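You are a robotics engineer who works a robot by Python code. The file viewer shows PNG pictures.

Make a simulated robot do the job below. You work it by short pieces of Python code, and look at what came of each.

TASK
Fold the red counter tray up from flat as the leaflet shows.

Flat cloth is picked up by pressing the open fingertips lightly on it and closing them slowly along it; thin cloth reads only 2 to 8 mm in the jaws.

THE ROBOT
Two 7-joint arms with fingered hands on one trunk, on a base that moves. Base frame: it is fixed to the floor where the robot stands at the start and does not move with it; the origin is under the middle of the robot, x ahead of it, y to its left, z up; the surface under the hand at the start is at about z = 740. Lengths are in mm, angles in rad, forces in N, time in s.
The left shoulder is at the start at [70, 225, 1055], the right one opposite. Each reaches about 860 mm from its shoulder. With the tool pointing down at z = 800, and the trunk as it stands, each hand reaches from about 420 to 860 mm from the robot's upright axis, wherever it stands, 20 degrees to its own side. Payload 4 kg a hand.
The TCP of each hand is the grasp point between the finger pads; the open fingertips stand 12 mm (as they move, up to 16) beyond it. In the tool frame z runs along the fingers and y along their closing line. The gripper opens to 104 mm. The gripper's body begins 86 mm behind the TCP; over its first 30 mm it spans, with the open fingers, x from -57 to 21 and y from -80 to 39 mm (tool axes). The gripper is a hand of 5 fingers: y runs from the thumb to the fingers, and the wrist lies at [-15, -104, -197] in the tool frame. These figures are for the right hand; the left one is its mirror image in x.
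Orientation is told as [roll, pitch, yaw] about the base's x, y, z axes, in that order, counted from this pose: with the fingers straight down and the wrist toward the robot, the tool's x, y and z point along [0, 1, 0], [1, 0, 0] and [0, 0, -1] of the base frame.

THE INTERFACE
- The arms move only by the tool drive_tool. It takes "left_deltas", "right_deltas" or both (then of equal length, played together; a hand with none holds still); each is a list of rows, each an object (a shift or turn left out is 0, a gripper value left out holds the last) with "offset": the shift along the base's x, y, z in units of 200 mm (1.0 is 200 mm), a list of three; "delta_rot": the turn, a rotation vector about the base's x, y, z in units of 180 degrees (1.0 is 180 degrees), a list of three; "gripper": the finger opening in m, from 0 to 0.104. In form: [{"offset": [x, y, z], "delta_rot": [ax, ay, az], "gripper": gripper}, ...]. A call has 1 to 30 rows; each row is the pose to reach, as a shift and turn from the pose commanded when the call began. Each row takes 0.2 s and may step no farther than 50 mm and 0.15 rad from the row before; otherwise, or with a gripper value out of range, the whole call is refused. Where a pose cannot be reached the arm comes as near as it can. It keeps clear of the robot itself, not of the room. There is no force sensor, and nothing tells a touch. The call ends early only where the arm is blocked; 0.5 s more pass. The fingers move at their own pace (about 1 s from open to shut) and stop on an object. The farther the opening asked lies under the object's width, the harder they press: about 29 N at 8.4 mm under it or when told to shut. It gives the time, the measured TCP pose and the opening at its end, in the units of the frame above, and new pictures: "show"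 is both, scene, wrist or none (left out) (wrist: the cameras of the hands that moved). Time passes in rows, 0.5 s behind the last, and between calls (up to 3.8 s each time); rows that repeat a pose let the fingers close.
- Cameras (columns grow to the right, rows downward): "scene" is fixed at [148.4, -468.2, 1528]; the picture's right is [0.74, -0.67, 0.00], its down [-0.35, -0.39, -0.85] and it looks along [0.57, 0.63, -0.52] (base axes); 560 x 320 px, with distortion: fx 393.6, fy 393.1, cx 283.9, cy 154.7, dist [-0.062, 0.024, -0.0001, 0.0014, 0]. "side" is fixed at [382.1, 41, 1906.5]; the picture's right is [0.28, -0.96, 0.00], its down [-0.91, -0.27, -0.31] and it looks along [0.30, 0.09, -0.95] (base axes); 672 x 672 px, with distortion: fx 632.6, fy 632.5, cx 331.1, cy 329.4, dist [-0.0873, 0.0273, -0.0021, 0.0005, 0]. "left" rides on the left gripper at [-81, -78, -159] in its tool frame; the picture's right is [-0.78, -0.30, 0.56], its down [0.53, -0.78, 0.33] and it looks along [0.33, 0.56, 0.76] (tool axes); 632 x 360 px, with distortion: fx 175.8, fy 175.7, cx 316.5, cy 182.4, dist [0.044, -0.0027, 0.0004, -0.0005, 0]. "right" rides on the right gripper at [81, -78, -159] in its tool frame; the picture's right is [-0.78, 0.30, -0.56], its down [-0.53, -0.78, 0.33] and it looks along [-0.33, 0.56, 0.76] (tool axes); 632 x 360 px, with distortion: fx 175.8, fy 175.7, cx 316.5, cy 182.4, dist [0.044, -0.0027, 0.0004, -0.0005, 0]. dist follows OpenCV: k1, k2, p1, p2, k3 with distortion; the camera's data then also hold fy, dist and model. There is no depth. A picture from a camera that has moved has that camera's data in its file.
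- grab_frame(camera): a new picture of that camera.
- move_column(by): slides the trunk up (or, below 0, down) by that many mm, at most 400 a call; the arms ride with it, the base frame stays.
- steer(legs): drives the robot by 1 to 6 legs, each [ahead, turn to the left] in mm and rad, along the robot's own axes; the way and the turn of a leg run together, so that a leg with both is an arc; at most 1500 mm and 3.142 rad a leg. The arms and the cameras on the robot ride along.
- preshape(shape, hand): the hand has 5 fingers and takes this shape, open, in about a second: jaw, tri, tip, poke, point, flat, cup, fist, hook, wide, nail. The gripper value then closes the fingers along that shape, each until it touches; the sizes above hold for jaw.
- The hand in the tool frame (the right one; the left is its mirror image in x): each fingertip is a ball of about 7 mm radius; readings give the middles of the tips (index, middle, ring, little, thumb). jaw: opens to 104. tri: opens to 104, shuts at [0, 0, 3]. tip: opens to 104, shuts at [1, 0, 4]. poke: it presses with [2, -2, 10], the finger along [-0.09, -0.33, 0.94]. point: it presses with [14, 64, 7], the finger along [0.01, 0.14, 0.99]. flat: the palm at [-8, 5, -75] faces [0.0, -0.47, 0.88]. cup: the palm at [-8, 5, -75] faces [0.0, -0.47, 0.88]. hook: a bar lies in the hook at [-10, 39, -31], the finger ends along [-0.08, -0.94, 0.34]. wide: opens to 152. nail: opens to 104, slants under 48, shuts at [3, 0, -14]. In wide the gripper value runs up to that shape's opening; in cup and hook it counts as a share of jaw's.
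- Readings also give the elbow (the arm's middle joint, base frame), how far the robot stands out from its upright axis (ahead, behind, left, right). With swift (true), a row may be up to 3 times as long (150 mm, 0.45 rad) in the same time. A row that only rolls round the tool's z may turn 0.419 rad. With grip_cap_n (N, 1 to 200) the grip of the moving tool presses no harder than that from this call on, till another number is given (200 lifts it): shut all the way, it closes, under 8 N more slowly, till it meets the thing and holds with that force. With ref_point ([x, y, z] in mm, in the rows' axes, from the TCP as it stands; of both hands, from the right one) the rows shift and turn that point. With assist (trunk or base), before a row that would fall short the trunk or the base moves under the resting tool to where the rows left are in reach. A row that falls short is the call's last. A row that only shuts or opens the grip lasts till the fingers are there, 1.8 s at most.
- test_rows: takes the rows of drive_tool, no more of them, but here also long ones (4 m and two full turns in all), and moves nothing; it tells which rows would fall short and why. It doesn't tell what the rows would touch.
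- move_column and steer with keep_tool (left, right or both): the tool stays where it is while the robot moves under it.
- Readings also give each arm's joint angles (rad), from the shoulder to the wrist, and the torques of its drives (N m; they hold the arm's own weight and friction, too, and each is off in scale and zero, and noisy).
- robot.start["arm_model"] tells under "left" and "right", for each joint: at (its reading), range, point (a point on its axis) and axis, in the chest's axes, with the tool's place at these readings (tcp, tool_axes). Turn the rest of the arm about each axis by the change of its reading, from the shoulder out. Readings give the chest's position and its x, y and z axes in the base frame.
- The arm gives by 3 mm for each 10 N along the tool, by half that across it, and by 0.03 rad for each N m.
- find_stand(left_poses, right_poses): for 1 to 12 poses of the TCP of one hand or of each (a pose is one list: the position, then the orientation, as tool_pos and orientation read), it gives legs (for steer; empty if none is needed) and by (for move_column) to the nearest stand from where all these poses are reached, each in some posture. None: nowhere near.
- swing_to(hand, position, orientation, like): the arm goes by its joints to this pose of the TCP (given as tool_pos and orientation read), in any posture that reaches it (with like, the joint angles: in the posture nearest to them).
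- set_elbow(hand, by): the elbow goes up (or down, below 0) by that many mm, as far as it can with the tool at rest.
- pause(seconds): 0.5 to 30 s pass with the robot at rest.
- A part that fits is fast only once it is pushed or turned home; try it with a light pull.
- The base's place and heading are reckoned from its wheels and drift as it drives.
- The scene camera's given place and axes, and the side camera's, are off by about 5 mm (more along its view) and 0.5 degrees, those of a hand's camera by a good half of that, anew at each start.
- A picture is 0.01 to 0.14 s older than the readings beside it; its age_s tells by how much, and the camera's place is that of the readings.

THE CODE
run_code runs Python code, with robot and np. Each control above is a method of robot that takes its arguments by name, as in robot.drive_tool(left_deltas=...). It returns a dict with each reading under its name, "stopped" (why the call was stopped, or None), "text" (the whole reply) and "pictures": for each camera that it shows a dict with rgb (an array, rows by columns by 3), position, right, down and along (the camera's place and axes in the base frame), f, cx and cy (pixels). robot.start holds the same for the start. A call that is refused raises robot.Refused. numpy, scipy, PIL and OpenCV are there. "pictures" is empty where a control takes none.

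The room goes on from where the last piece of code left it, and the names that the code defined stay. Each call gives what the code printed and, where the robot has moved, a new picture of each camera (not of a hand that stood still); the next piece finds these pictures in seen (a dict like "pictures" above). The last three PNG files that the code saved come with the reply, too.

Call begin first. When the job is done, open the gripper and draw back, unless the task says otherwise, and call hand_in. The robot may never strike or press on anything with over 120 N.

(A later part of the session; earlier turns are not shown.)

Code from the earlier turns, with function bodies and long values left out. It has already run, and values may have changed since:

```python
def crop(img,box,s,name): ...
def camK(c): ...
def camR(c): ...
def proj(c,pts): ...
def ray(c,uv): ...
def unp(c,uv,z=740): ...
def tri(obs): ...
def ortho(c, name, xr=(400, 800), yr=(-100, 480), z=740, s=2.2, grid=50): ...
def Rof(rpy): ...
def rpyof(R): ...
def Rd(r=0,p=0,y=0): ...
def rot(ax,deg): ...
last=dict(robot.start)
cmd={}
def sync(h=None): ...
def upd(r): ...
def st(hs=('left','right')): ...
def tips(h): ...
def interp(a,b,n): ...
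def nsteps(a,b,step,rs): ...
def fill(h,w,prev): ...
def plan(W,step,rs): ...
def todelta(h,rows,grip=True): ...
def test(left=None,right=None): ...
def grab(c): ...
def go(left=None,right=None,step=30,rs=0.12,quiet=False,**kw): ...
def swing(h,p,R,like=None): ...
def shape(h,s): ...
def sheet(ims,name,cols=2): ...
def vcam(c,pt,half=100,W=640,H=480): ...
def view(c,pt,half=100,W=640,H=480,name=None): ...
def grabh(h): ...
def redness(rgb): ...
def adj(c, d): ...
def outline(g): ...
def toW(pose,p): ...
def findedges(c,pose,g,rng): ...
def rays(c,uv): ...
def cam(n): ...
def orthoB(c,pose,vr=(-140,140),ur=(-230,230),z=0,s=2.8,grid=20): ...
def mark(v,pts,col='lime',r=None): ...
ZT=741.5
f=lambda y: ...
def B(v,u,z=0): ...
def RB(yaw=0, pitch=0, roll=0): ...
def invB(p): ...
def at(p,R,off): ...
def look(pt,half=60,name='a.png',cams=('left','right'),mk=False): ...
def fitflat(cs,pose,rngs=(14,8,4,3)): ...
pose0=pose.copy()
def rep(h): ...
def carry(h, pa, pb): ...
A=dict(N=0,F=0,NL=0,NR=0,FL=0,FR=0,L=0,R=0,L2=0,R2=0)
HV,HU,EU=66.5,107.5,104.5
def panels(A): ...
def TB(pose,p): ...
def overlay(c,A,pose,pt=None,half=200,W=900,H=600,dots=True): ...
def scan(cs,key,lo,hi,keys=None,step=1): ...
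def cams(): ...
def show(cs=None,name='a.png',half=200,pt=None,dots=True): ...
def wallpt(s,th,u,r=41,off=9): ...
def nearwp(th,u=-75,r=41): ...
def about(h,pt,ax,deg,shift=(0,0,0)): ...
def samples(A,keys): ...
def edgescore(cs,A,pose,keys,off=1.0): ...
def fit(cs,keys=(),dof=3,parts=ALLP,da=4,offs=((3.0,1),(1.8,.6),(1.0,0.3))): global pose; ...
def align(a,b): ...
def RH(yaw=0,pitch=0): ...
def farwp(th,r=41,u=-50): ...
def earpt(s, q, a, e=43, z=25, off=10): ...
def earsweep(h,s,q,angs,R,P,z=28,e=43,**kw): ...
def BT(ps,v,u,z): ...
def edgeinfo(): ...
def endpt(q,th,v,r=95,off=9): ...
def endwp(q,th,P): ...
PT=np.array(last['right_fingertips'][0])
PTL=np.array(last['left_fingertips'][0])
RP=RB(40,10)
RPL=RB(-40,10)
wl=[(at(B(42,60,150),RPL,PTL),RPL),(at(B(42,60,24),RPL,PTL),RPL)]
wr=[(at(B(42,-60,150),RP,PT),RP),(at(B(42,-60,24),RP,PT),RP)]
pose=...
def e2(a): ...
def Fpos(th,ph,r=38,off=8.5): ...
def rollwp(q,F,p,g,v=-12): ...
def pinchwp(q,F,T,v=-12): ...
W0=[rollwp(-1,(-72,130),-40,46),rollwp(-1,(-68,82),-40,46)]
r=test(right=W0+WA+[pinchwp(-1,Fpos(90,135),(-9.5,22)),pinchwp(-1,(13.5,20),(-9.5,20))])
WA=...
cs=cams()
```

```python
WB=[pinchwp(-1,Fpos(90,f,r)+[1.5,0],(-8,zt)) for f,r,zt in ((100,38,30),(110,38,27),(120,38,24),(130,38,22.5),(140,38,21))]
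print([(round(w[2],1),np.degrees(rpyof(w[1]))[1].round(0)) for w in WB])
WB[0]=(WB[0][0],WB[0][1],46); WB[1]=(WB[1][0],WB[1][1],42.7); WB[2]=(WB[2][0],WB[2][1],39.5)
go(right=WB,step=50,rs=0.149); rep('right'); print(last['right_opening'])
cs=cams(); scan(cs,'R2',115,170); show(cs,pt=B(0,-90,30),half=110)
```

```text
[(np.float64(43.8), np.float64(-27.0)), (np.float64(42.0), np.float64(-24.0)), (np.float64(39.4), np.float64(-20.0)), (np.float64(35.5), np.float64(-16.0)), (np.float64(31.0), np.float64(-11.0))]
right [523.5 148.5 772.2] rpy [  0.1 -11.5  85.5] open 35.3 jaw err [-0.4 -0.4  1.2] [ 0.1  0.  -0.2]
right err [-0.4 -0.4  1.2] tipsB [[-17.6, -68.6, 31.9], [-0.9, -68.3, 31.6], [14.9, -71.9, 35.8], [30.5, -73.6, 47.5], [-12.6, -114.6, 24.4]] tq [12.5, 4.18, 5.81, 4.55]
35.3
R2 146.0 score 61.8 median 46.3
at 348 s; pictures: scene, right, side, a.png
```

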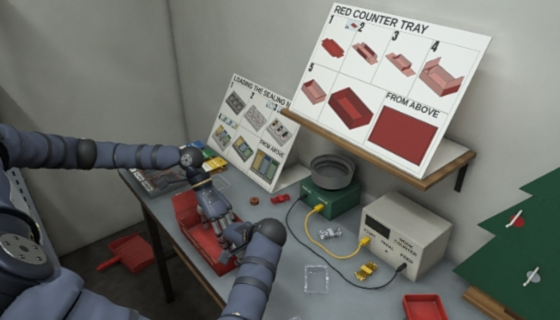

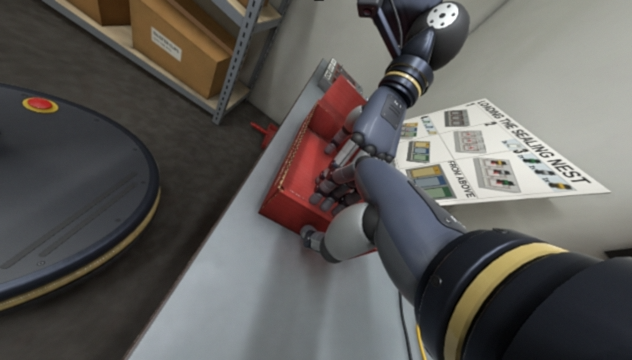

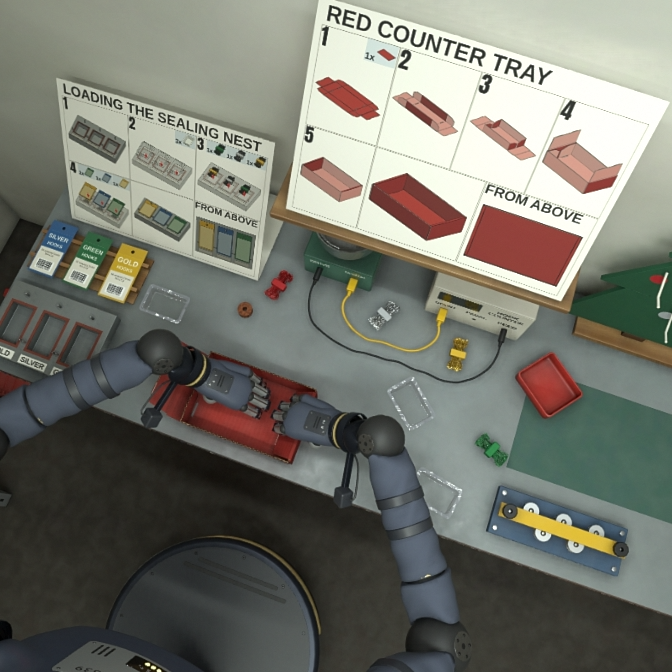

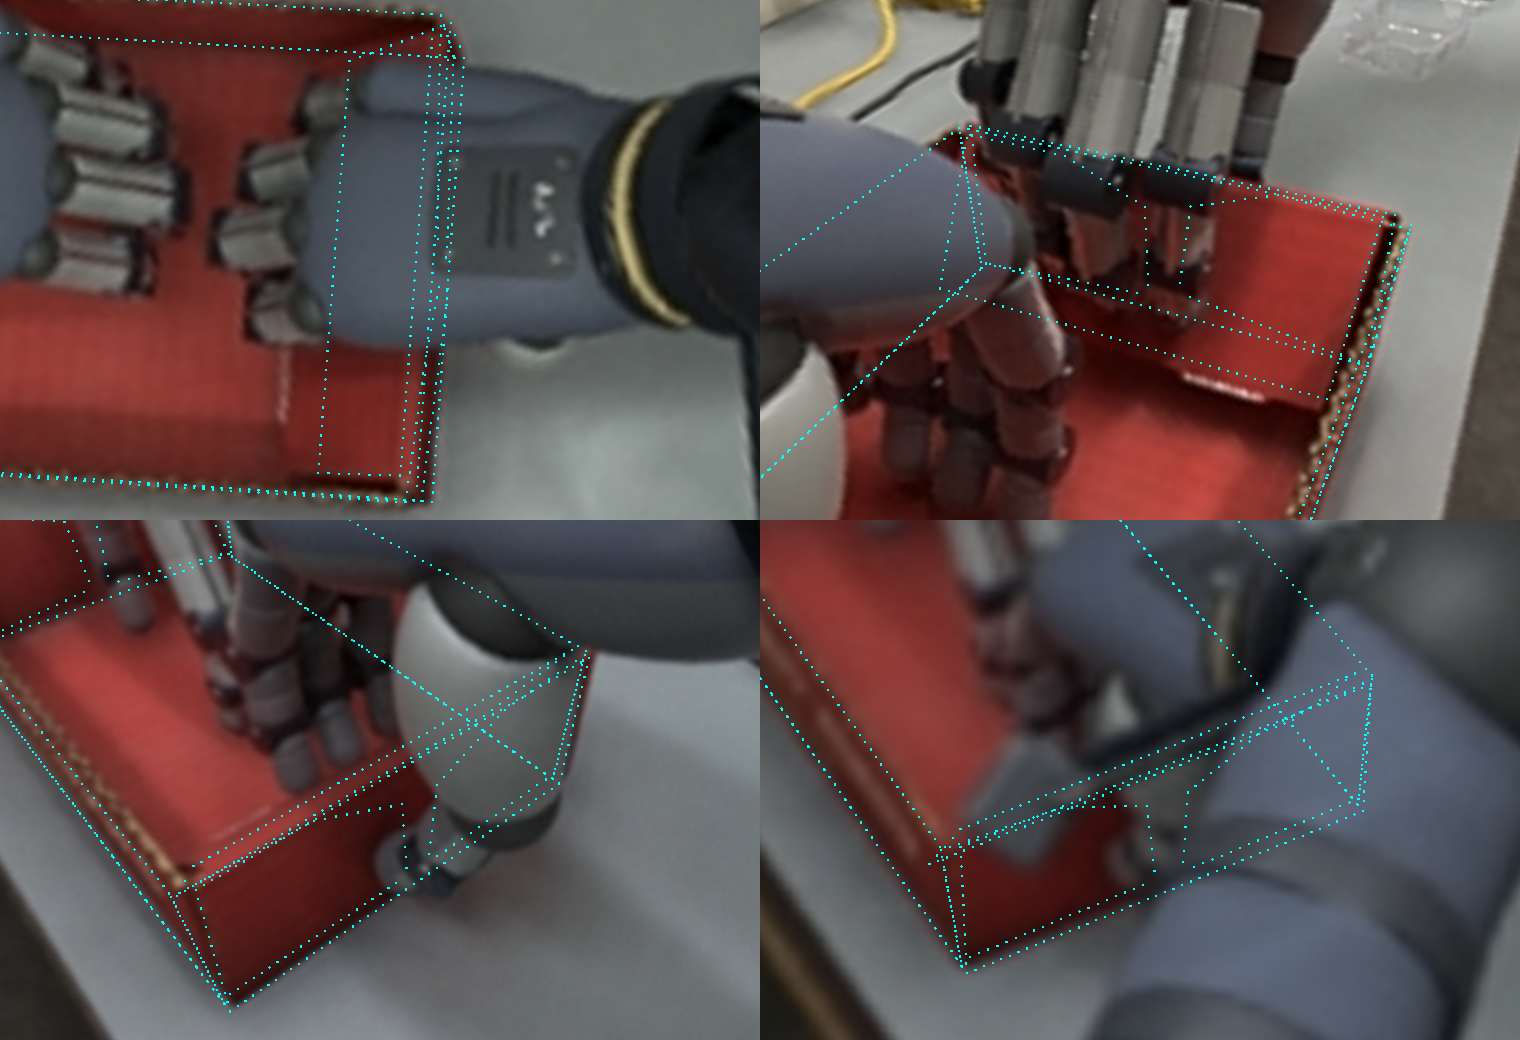

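```python
WC=[pinchwp(-1,F,(-8.3,20)) for F in ((33,25),(28,22),(23,20.5),(18,20))]
print([(round(w[2],1),np.degrees(rpyof(w[1]))[1].round(0)) for w in WC])
go(right=WC,step=50,rs=0.149,grip_cap_n=25); rep('right'); print(last['right_opening'])
cs=cams(); show(cs,pt=B(-20,-95,20),half=80,dots=False)
```

```text
[(np.float64(26.6), np.float64(-7.0)), (np.float64(21.4), np.float64(-3.0)), (np.float64(16.3), np.float64(-1.0)), (np.float64(11.3), np.float64(0.0))]
right [522.2 141.2 767.8] rpy [ 0.2 -0.3 85.6] open 19.7 jaw err [-1.   1.2  2.3] [ 0.3  0.2 -0.2]
right err [-1.   1.2  2.3] tipsB [[-18.4, -84.2, 22.6], [-2.0, -84.8, 22.6], [14.0, -82.4, 27.1], [28.7, -87.4, 38.5], [-14.3, -112.8, 24.9]] tq [12.15, 4.68, 5.54, 4.13]
19.7
at 349 s; pictures: scene, right, side, a.png
```

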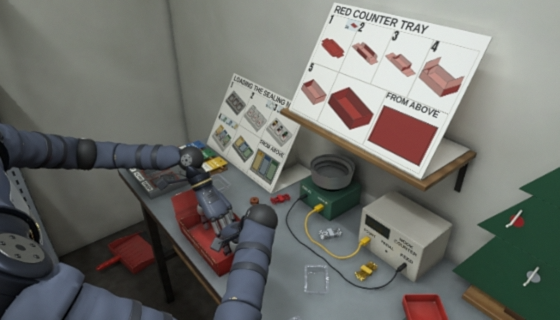

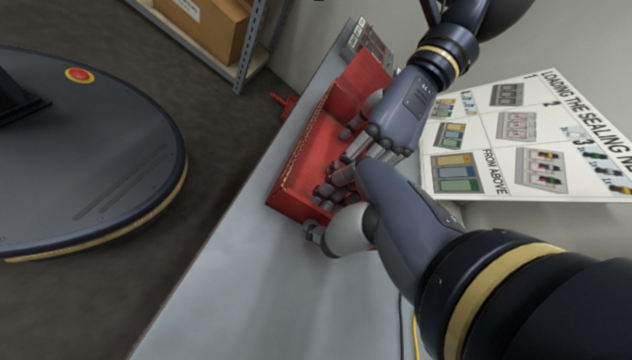

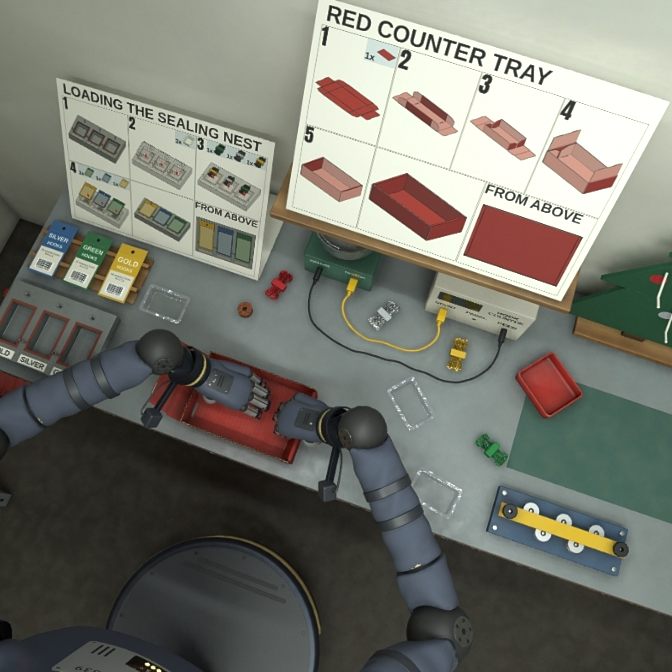

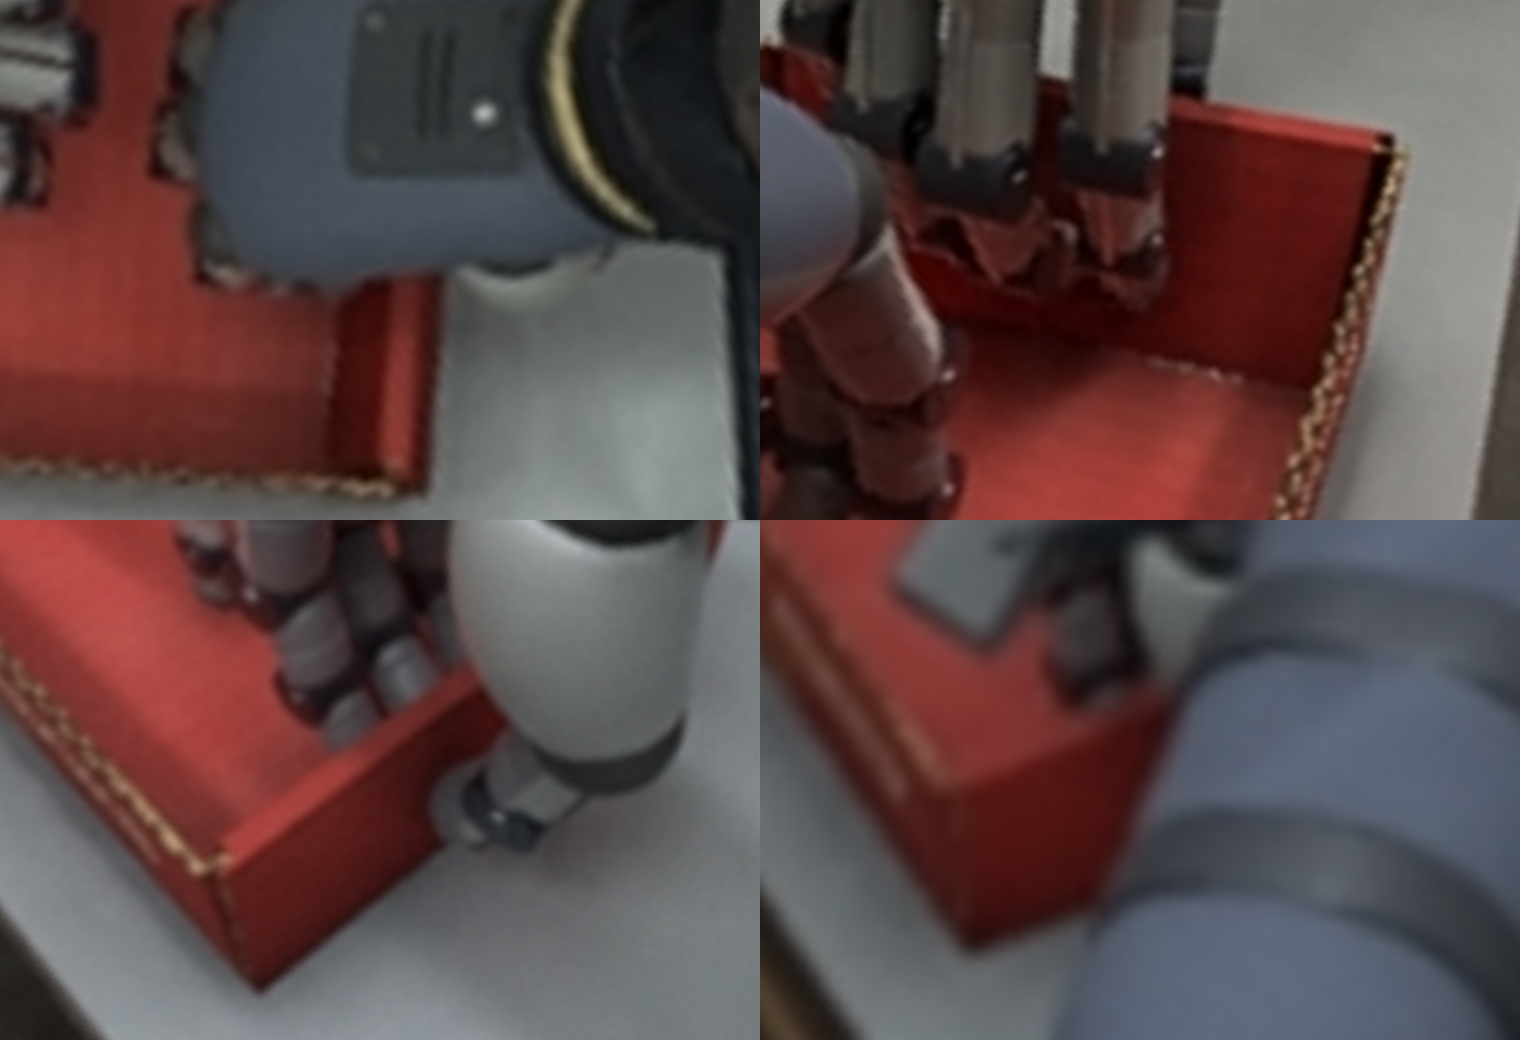

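```python
R=RB(90,0)
go(right=[(B(-12,-(HU-3.5),24),R,6)],step=50); rep('right'); print(last['right_opening'])
go(right=[(B(-12,-(HU-2.5),24),R,0)],step=50); upd(robot.pause(seconds=0.5)); rep('right'); print(last['right_opening'])
cs=cams(); show(cs,pt=B(-20,-95,20),half=80,dots=False)
```

```text
right [522.1 140.3 768.1] rpy [ 0.1 -0.4 85.6] open 17.1 jaw err [-1.   1.7  2.6] [ 0.4  0.1 -0.2]
right err [-1.   1.7  2.6] tipsB [[-19.6, -85.8, 22.6], [-2.3, -86.7, 22.7], [15.2, -86.3, 27.7], [29.0, -90.1, 38.2], [-13.7, -112.4, 25.3]] tq [11.54, 5.34, 5.22, 3.4]
17.1
right [520.7 138.6 769.1] rpy [ 0.1 -0.4 85.7] open 15.5 jaw err [-2.3  1.   3.6] [ 0.4  0.1 -0. ]
right err [-1.5 -2.6  1.5] tipsB [[-19.8, -96.6, 23.0], [-1.8, -95.5, 22.4], [13.7, -94.6, 26.5], [28.8, -95.3, 37.0], [-14.3, -114.3, 25.1]] tq [12.69, 1.64, 5.63, 4.6]
14.6
at 352 s; pictures: scene, right, side, a.png
```

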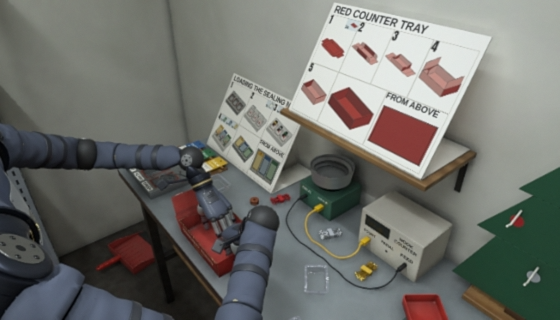

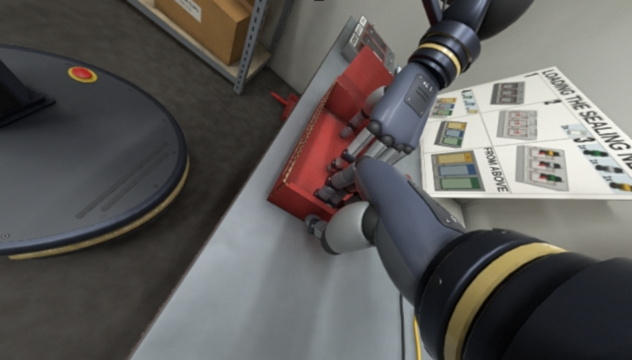

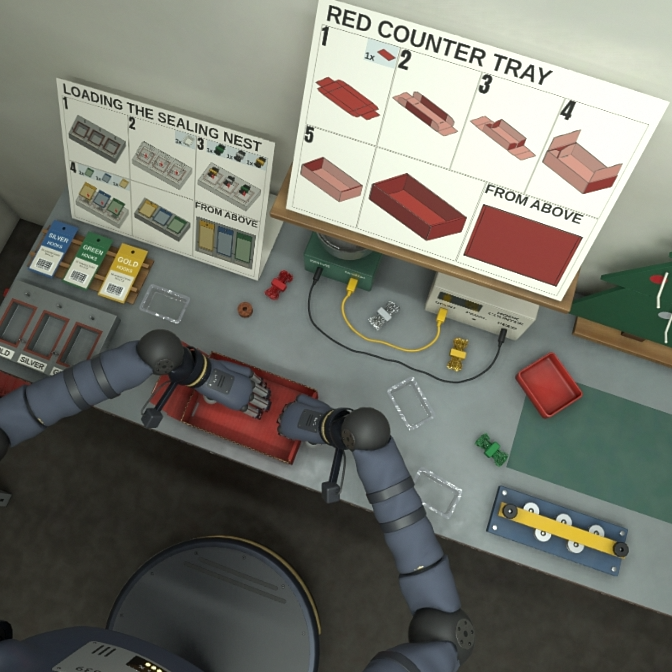

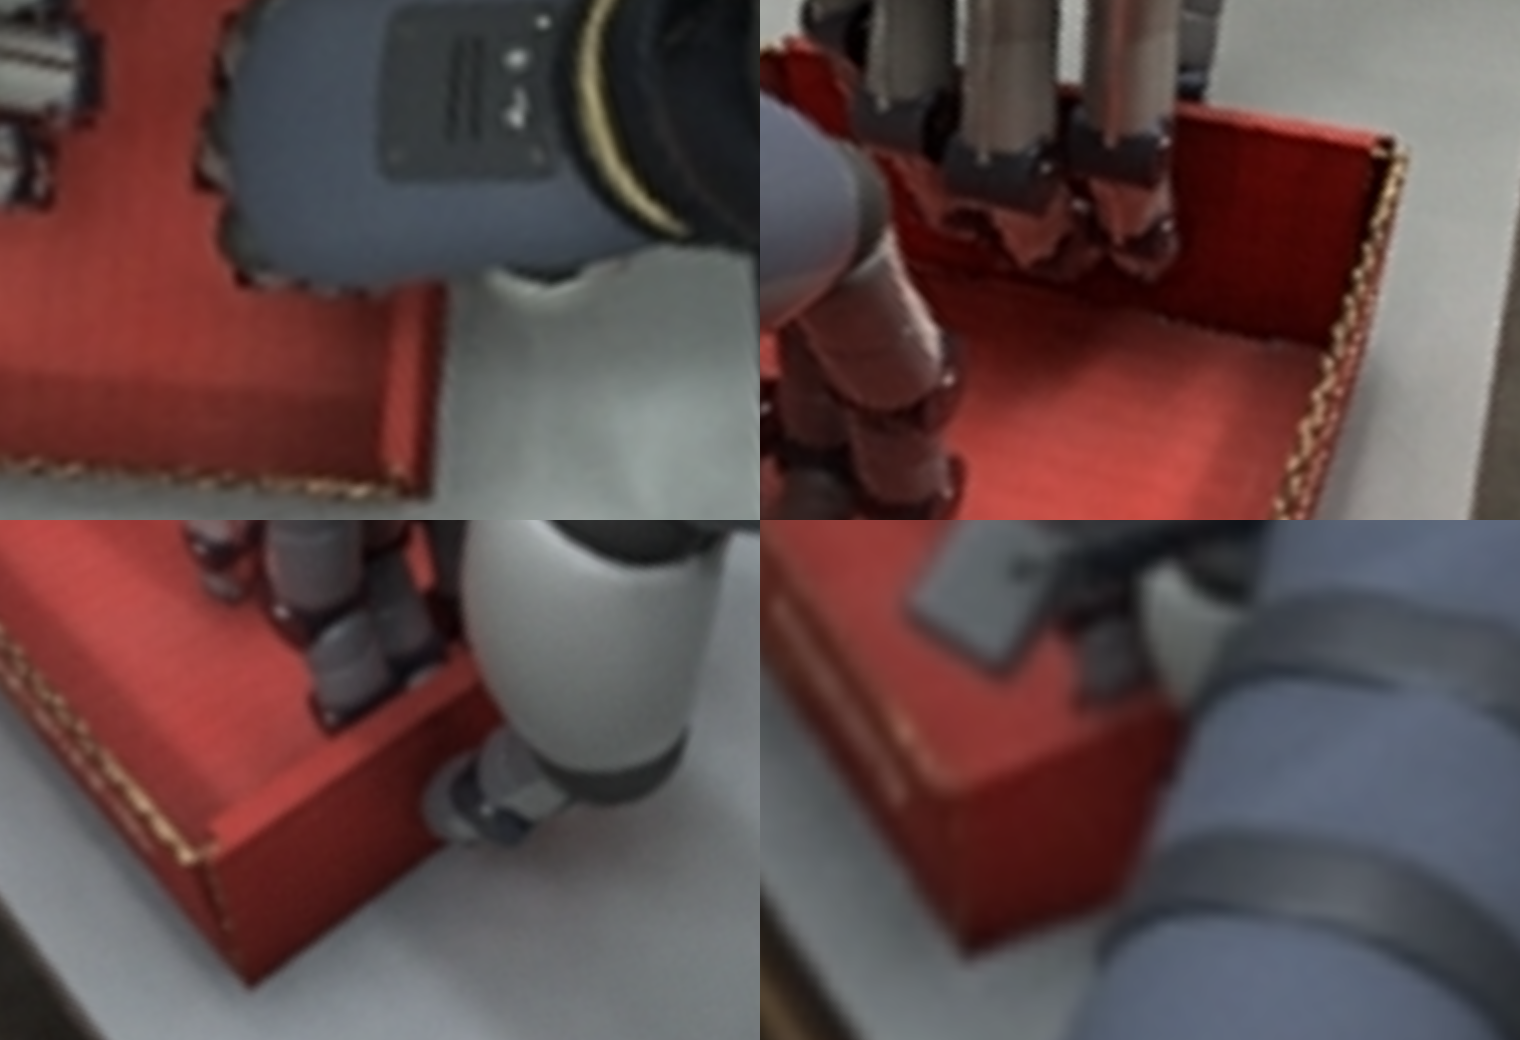

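```python
go(right=[(B(-12,-(HU-4),24),R,14),(B(-12,-(HU-5),24),R,22),(B(-12,-(HU-5),24),R,32),(B(-12,-(HU-5),24),R,42)],step=50); upd(robot.pause(seconds=1)); rep('right')
cs=cams(); show(cs,pt=B(-20,-95,20),half=80,dots=False)
```

```text
right [521.9 140.  766.8] rpy [-0.2  0.2 85.6] open 41.9 jaw err [-1.3 -0.1  1.3] [-0.2 -0.2 -0.2]
right err [-1.3 -0.2  1.3] tipsB [[-18.9, -75.1, 21.1], [-1.9, -74.3, 21.5], [14.0, -73.6, 25.1], [29.2, -73.5, 36.8], [-14.4, -132.4, 22.3]] tq [13.51, 1.94, 6.21, 4.83]
at 355 s; pictures: scene, right, side, a.png
```

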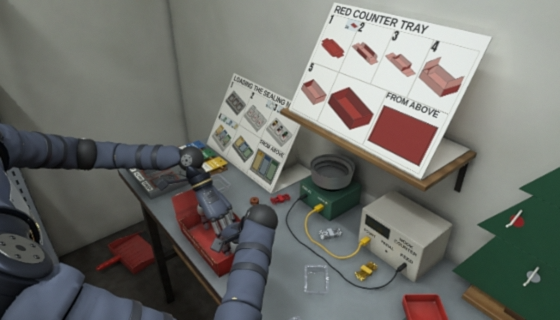

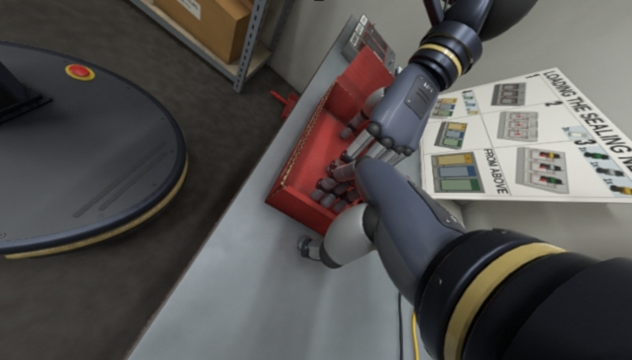

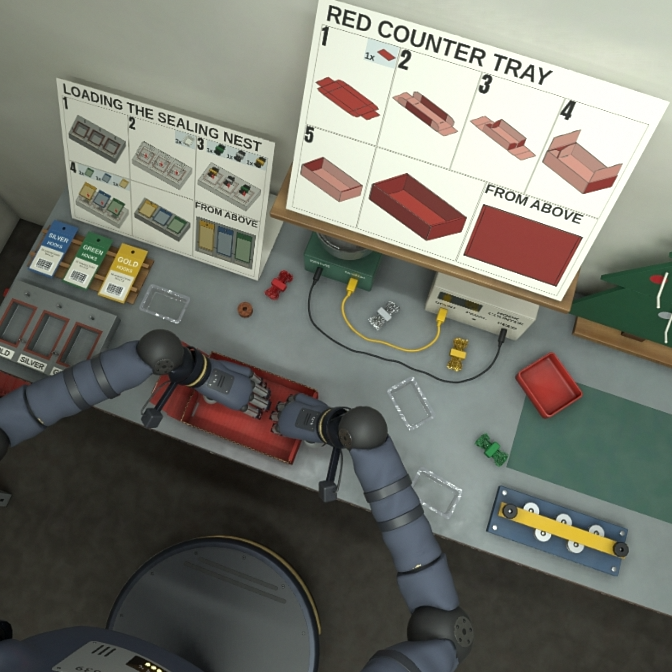

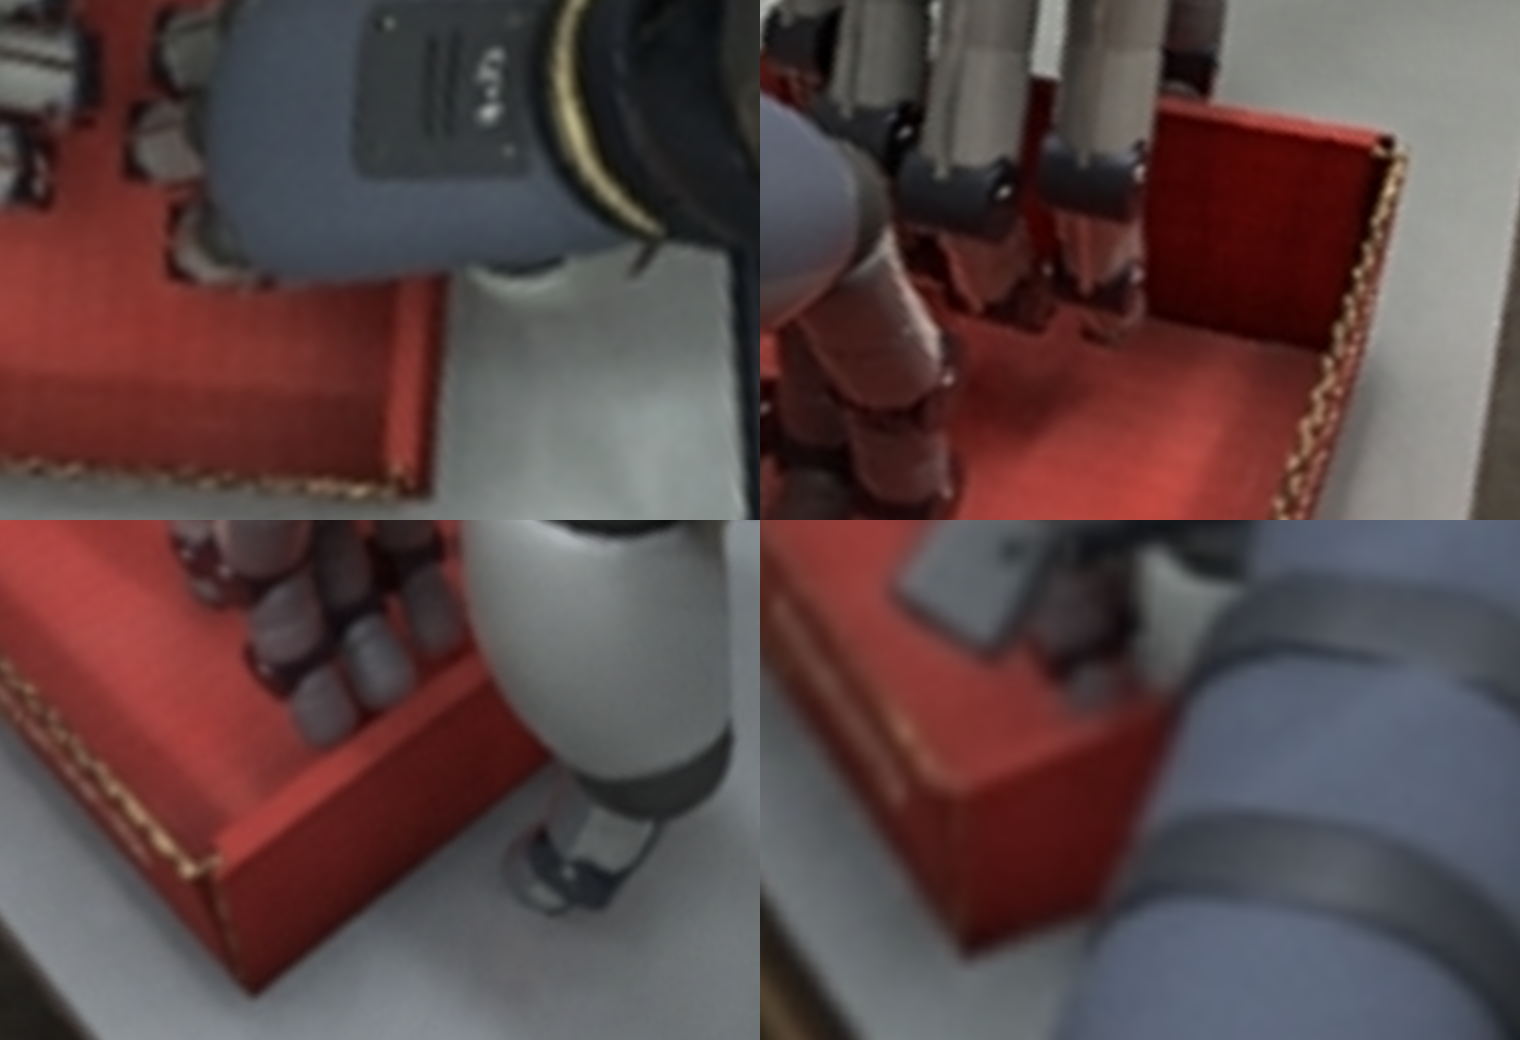

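```python
A.update(R=91,R2=178)
p=cmd['right'][0]; go(right=[(p+[0,0,70],),(B(0,-130,140),RB(70,0))],quiet=True)
p=cmd['left'][0]; go(left=[(p+[0,0,12],),(p+[0,0,150],)],quiet=True)
go(left=[rollwp(1,(-70,175),-30,46)],quiet=True)
cs=cams(); fit(cs,['N','F','L','L2'],3); show(cs,'b.png',half=170)
go(right=[(B(2,-32,120),RB(88,-0.5),70)],quiet=True)
go(right=[(B(2,-32,20),)],quiet=True); go(right=[(B(2,-32,5),)],step=7,quiet=True); rep('right')
WA=[rollwp(1,Fpos(t,f),p,46) for t,f,p in ((55,14,-40),(62,20,-40),(70,26,-40),(78,31,-40),(85,36,-40),(90,45,-40),(90,55,-40),(90,65,-40),(90,75,-38),(90,83,-35),(90,90,-32))]
W0=[rollwp(1,(-74,130),-40,46),rollwp(1,(-70,83),-40,46)]
r=test(left=W0+WA+[pinchwp(1,Fpos(90,135),(-9.5,22)),pinchwp(1,(13.5,20),(-9.5,20))])
if 'would fall short' not in r['text']:
    go(left=W0); rep('left'); print(last['left_elbow'])
    cs=cams(); fit(cs,[],3); show(cs,pt=B(0,110,50),half=150)
```

```text
pose [542.3 239.2 741.5] [-4.9  0.   0. ] {'N': 86.5, 'F': 87.5, 'L': 49.7, 'L2': 20.4} score 1266.9
right err [-1.2  0.4  6.9] tipsB [[-3.9, 10.9, 8.8], [14.3, 8.5, 8.1], [29.9, 8.9, 12.5], [44.3, 11.3, 25.2], [-1.3, -75.4, 8.9]] tq [11.21, 1.45, 3.09, 3.05]
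every row is in reach
left fingertips at the last pose, as now bent (base frame): [[530.0, 316.0, 762.0], [547.0, 314.0, 762.0], [563.0, 312.0, 766.0], [578.0, 309.0, 779.0], [541.0, 376.0, 763.0]]
left [546.2 441.2 808.2] rpy [ -0.1 -40.  -94.5] open 46.1 jaw err [-1.4 -1.8  0.2] [-0.   0.   0.3]
left err [-1.4 -1.8  0.2] tipsB [[-19.5, 176.0, 82.0], [-1.4, 176.2, 82.6], [13.5, 178.4, 86.7], [30.2, 183.9, 97.0], [-13.6, 223.0, 44.9]] tq [17.11, 10.66, 7.62, 5.75]
[273.4, 671.5, 942.1]
pose [542.4 240.1 741.5] [-4.7  0.   0. ] {} score 977.6
at 365 s; pictures: scene, right, left, side, b.png, a.png
```

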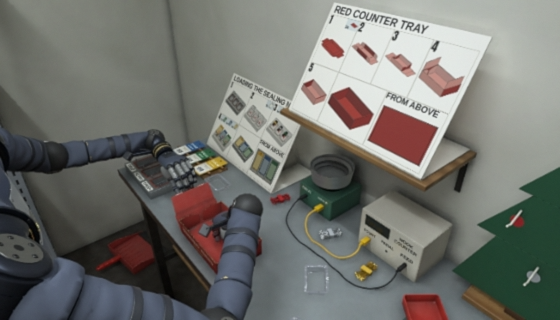

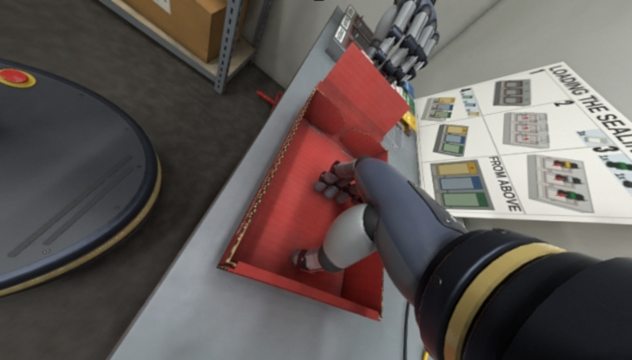

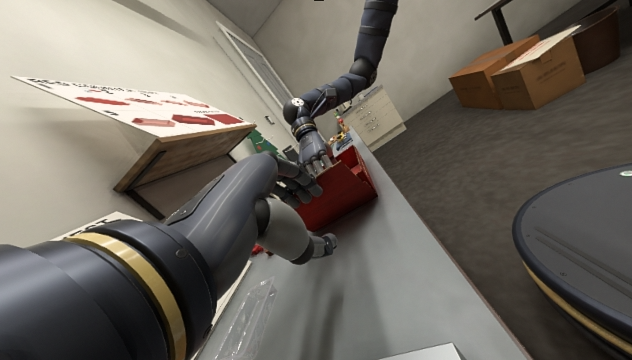

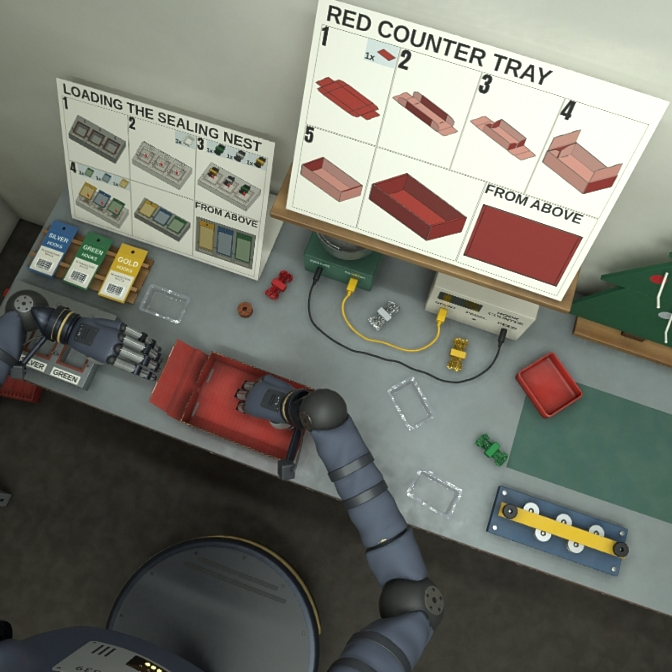

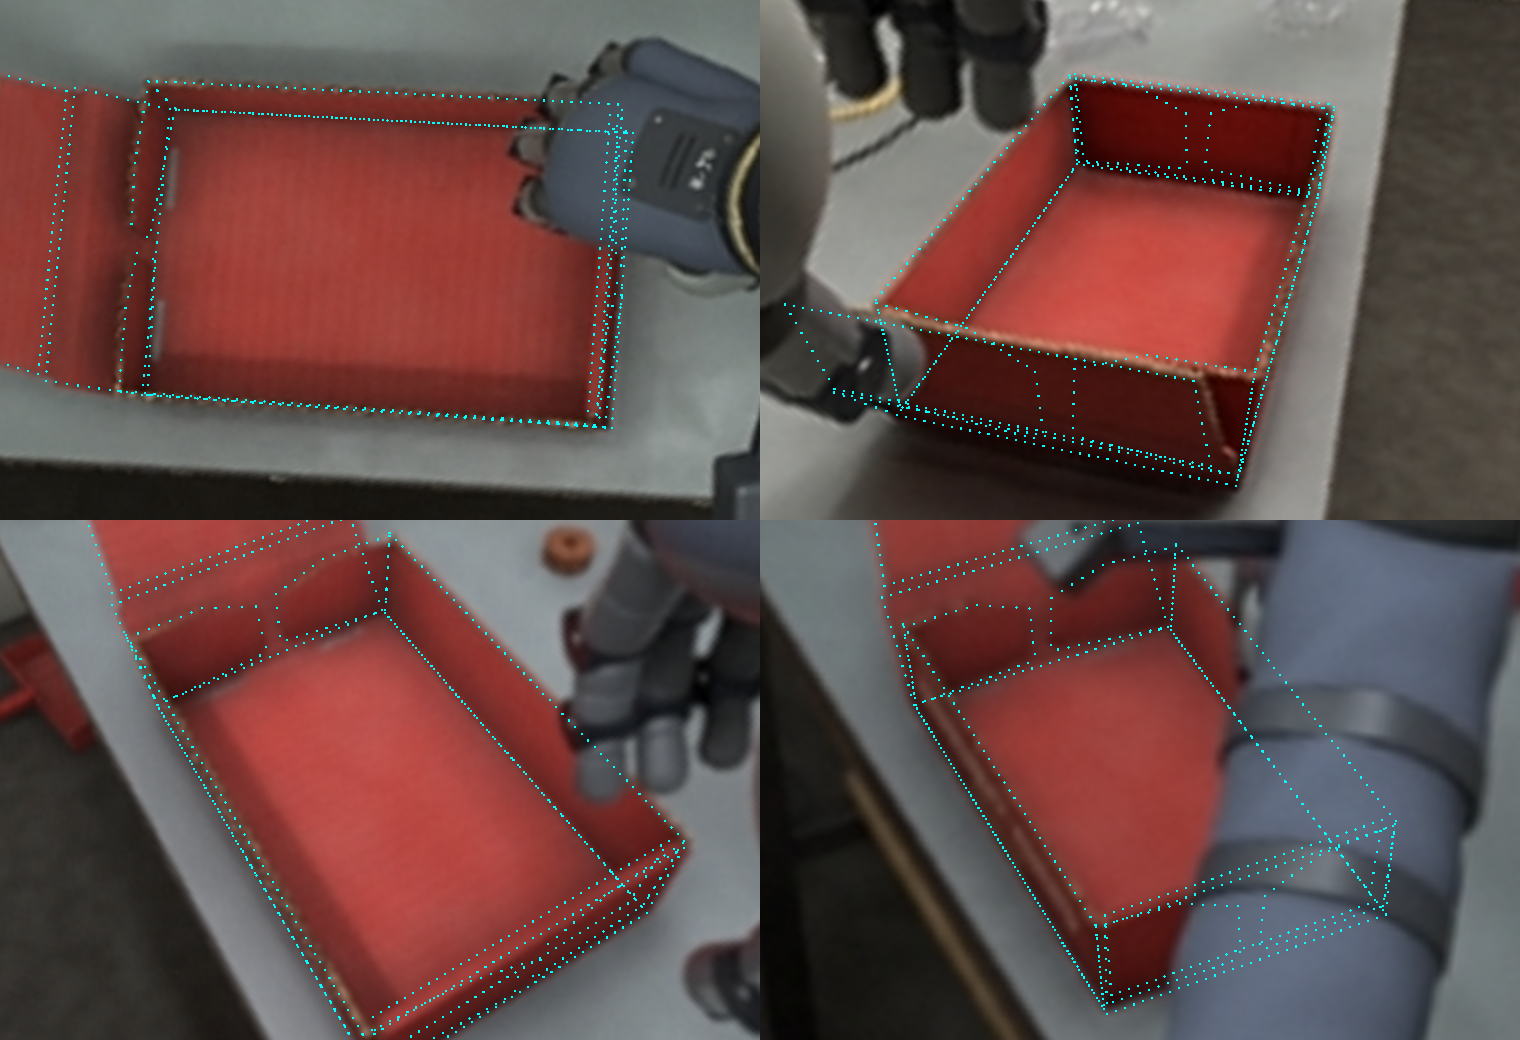

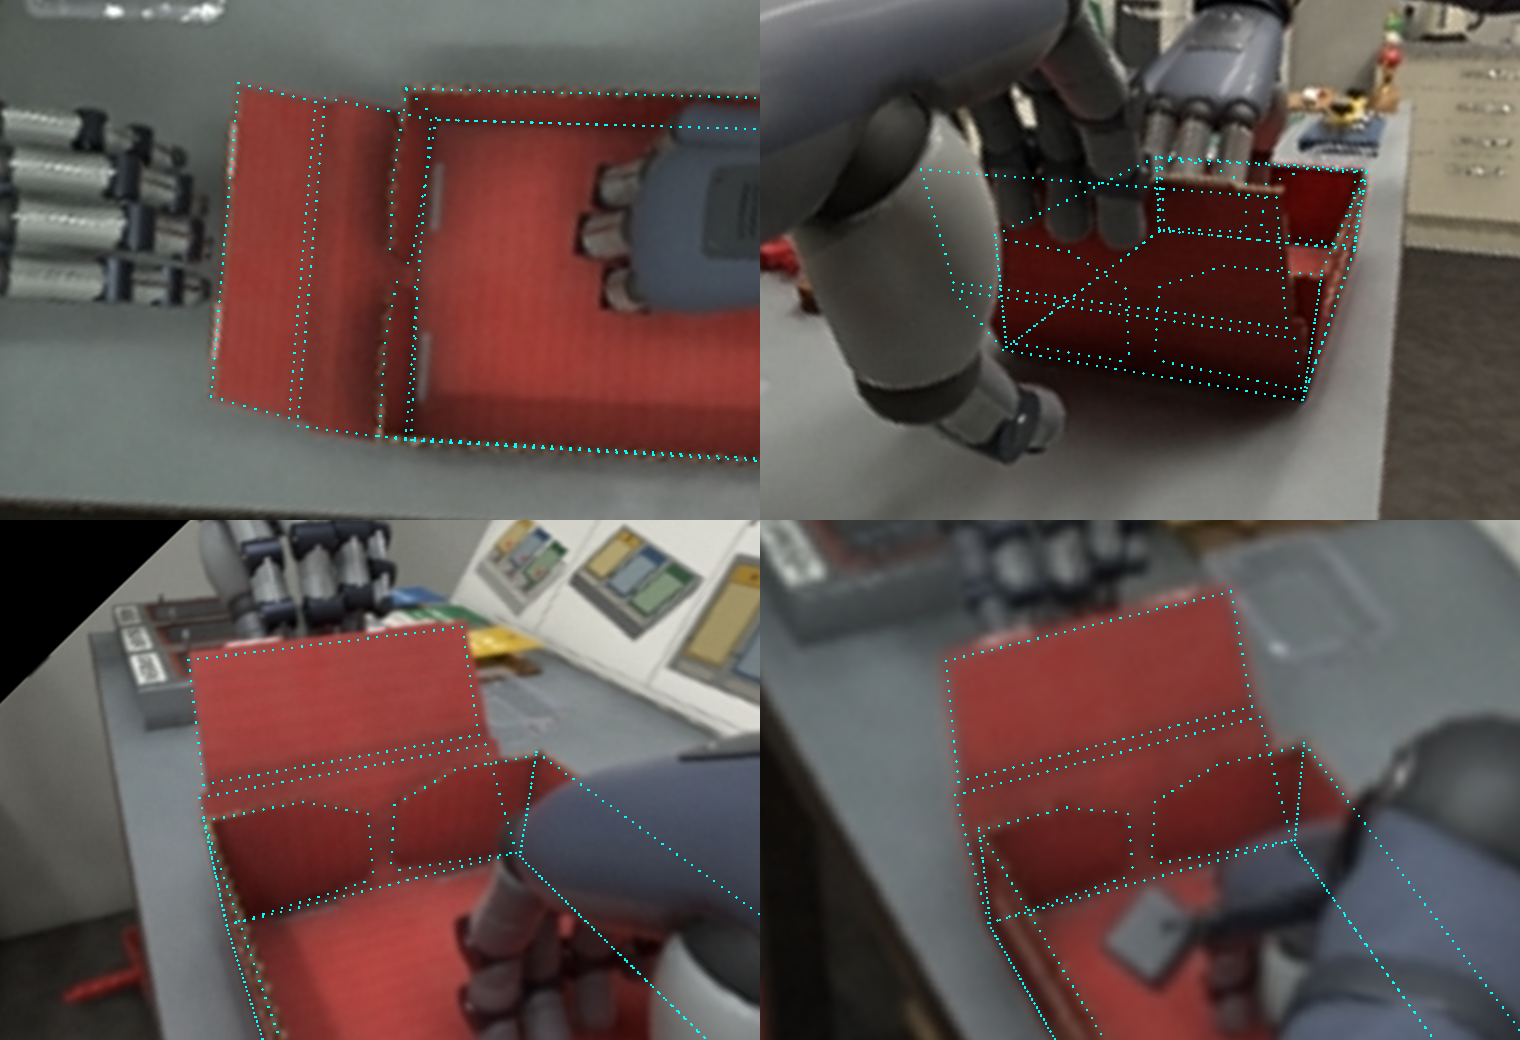

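```python
WA=[rollwp(1,Fpos(t,f),p,46) for t,f,p in ((53,16,-40),(62,21,-40),(70,26,-40),(78,31,-40),(85,36,-40),(90,45,-40),(90,55,-40),(90,65,-40),(90,75,-38),(90,83,-35),(90,90,-32))]
go(left=WA,step=8); rep('left')
cs=cams(); A['L']=91; scan(cs,'L2',60,120); fit(cs,['L2'],3); show(cs,pt=B(0,90,40),half=120)
```

```text
left [536.7 334.3 793.7] rpy [  0.3 -31.9 -94.6] open 45.5 jaw err [-1.5 -0.4  0.9] [ 0.1 -0.2  0.3]
left err [-1.5 -0.4  0.9] tipsB [[-19.8, 65.9, 63.7], [-1.7, 66.0, 64.4], [13.2, 67.6, 68.8], [29.8, 71.6, 79.9], [-13.7, 117.7, 33.7]] tq [15.53, 5.73, 7.94, 4.93]
L2 93.0 score 84.0 median 62.9
pose [542.7 237.8 741.5] [-4.  0.  0.] {'L2': 93.9} score 916.4
at 370 s; pictures: scene, left, side, a.png
```

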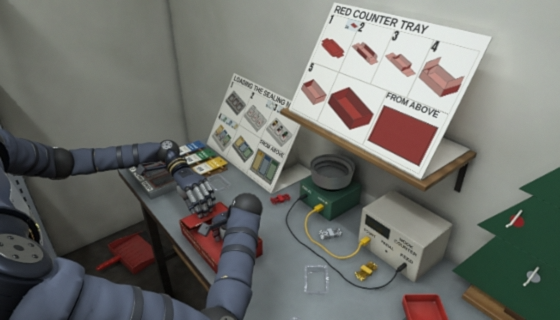

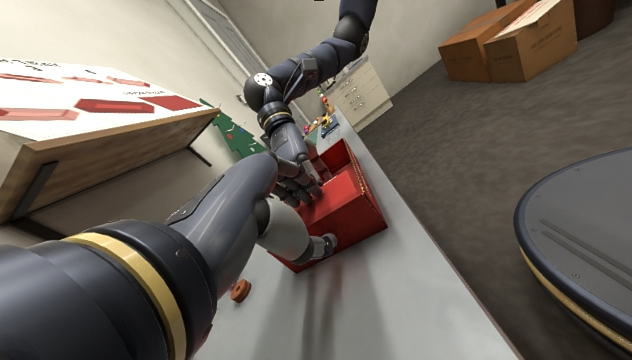

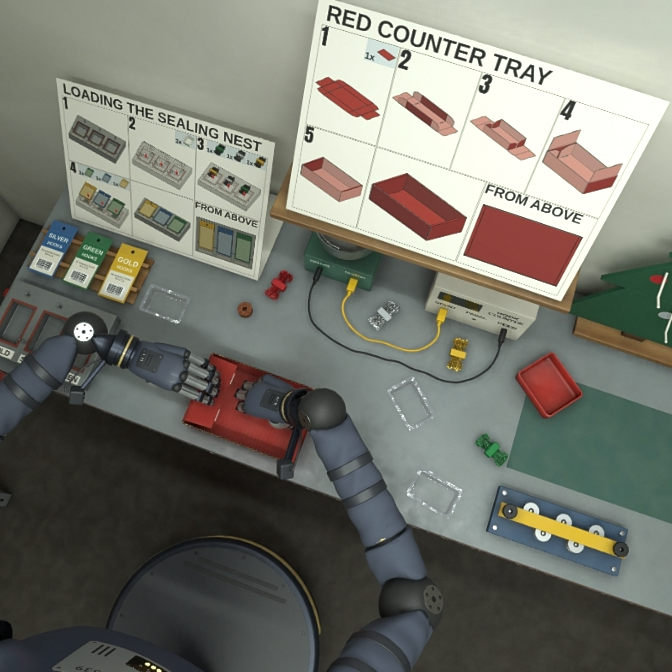

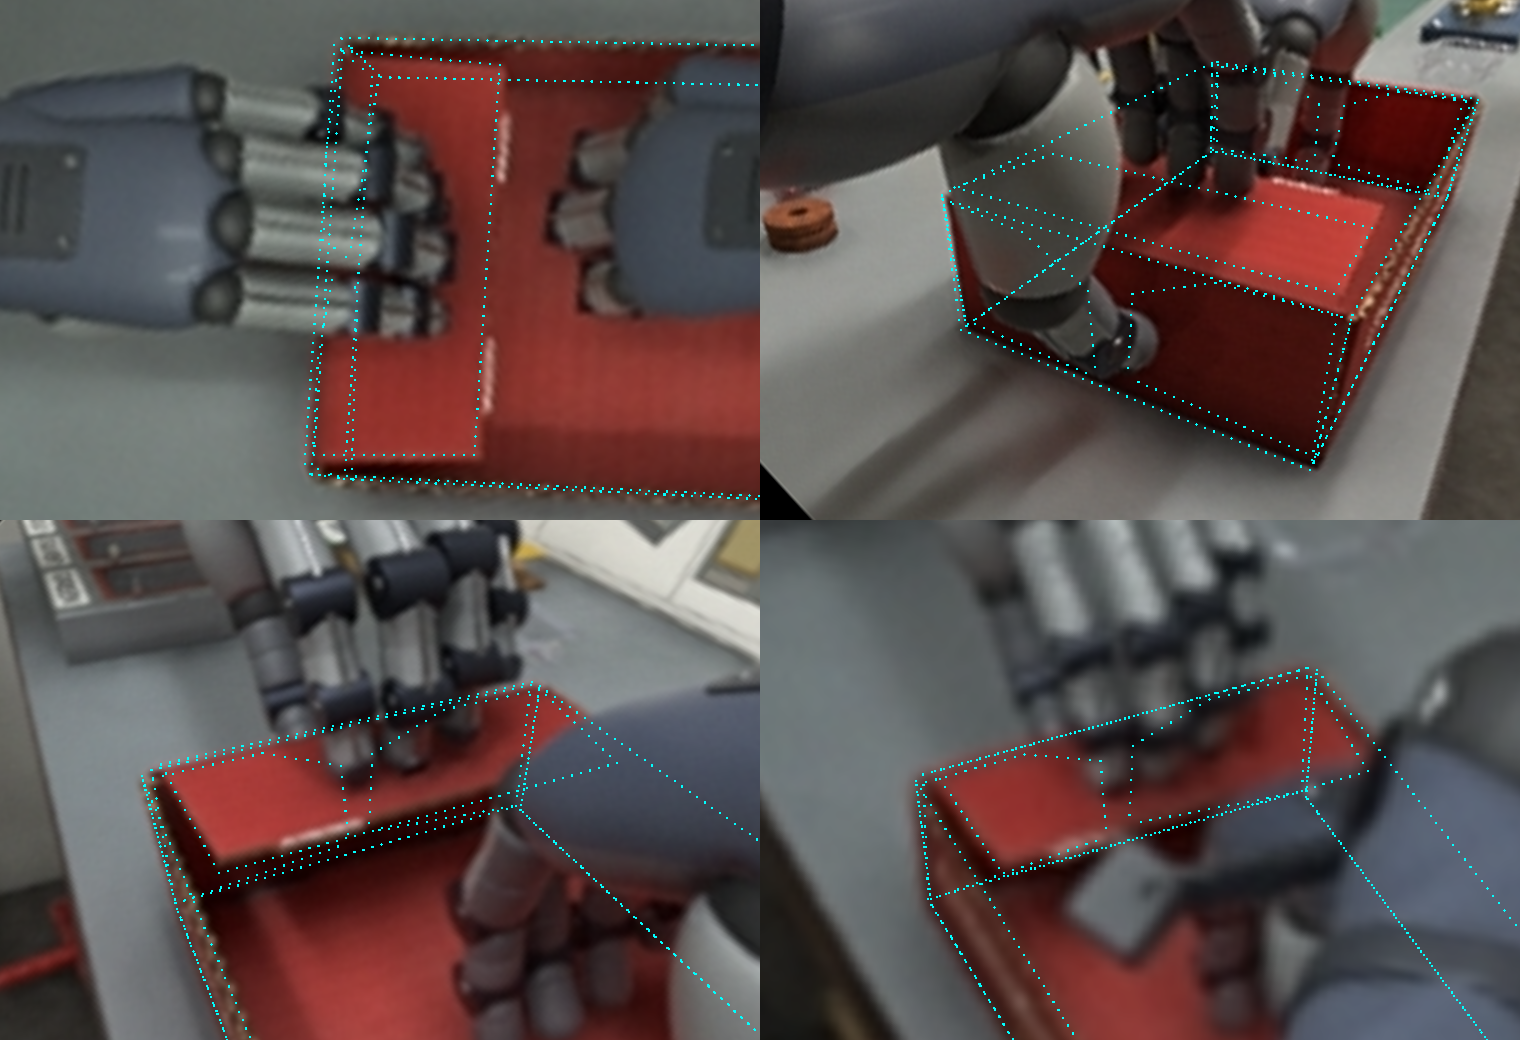

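```python
pose[1]=239.5; pose[2]=np.radians(-4.4)
WB=[pinchwp(1,Fpos(90,f,r)+[1.5,0],(-8,zt)) for f,r,zt in ((100,38,30),(110,38,27),(120,38,24),(130,38,22.5),(140,38,21))]
WB[0]=(WB[0][0],WB[0][1],46); WB[1]=(WB[1][0],WB[1][1],42.7); WB[2]=(WB[2][0],WB[2][1],39.5)
go(left=WB,step=50,rs=0.149,grip_cap_n=25); rep('left')
WC=[pinchwp(1,F,(-8.3,20)) for F in ((33,25),(28,22),(23,20.5),(18,20))]
go(left=WC,step=50,rs=0.149); rep('left'); print(last['left_opening'])
cs=cams(); show(cs,pt=B(-20,95,20),half=80,dots=False)
```

```text
left [535.8 333.1 771.4] rpy [  0.6 -11.3 -94.3] open 32.5 jaw err [-2.2 -0.8  0.4] [-0.  -0.6  0.3]
left err [-2.2 -0.8  0.4] tipsB [[-20.2, 70.6, 31.6], [-3.4, 70.2, 30.3], [12.3, 73.9, 33.9], [29.1, 75.2, 46.5], [-14.2, 110.4, 24.9]] tq [15.77, 6.11, 8.78, 4.88]
left [536.9 340.6 767.5] rpy [  0.3  -0.1 -94.2] open 21.0 jaw err [-1.7 -2.2  2. ] [-0.1 -0.3  0.2]
left err [-1.7 -2.2  2. ] tipsB [[-19.9, 83.7, 23.6], [-2.9, 83.3, 23.2], [12.8, 81.0, 26.1], [29.6, 85.2, 37.8], [-14.1, 111.5, 25.3]] tq [17.9, 6.81, 8.73, 3.72]
21.0
at 373 s; pictures: scene, left, side, a.png
```

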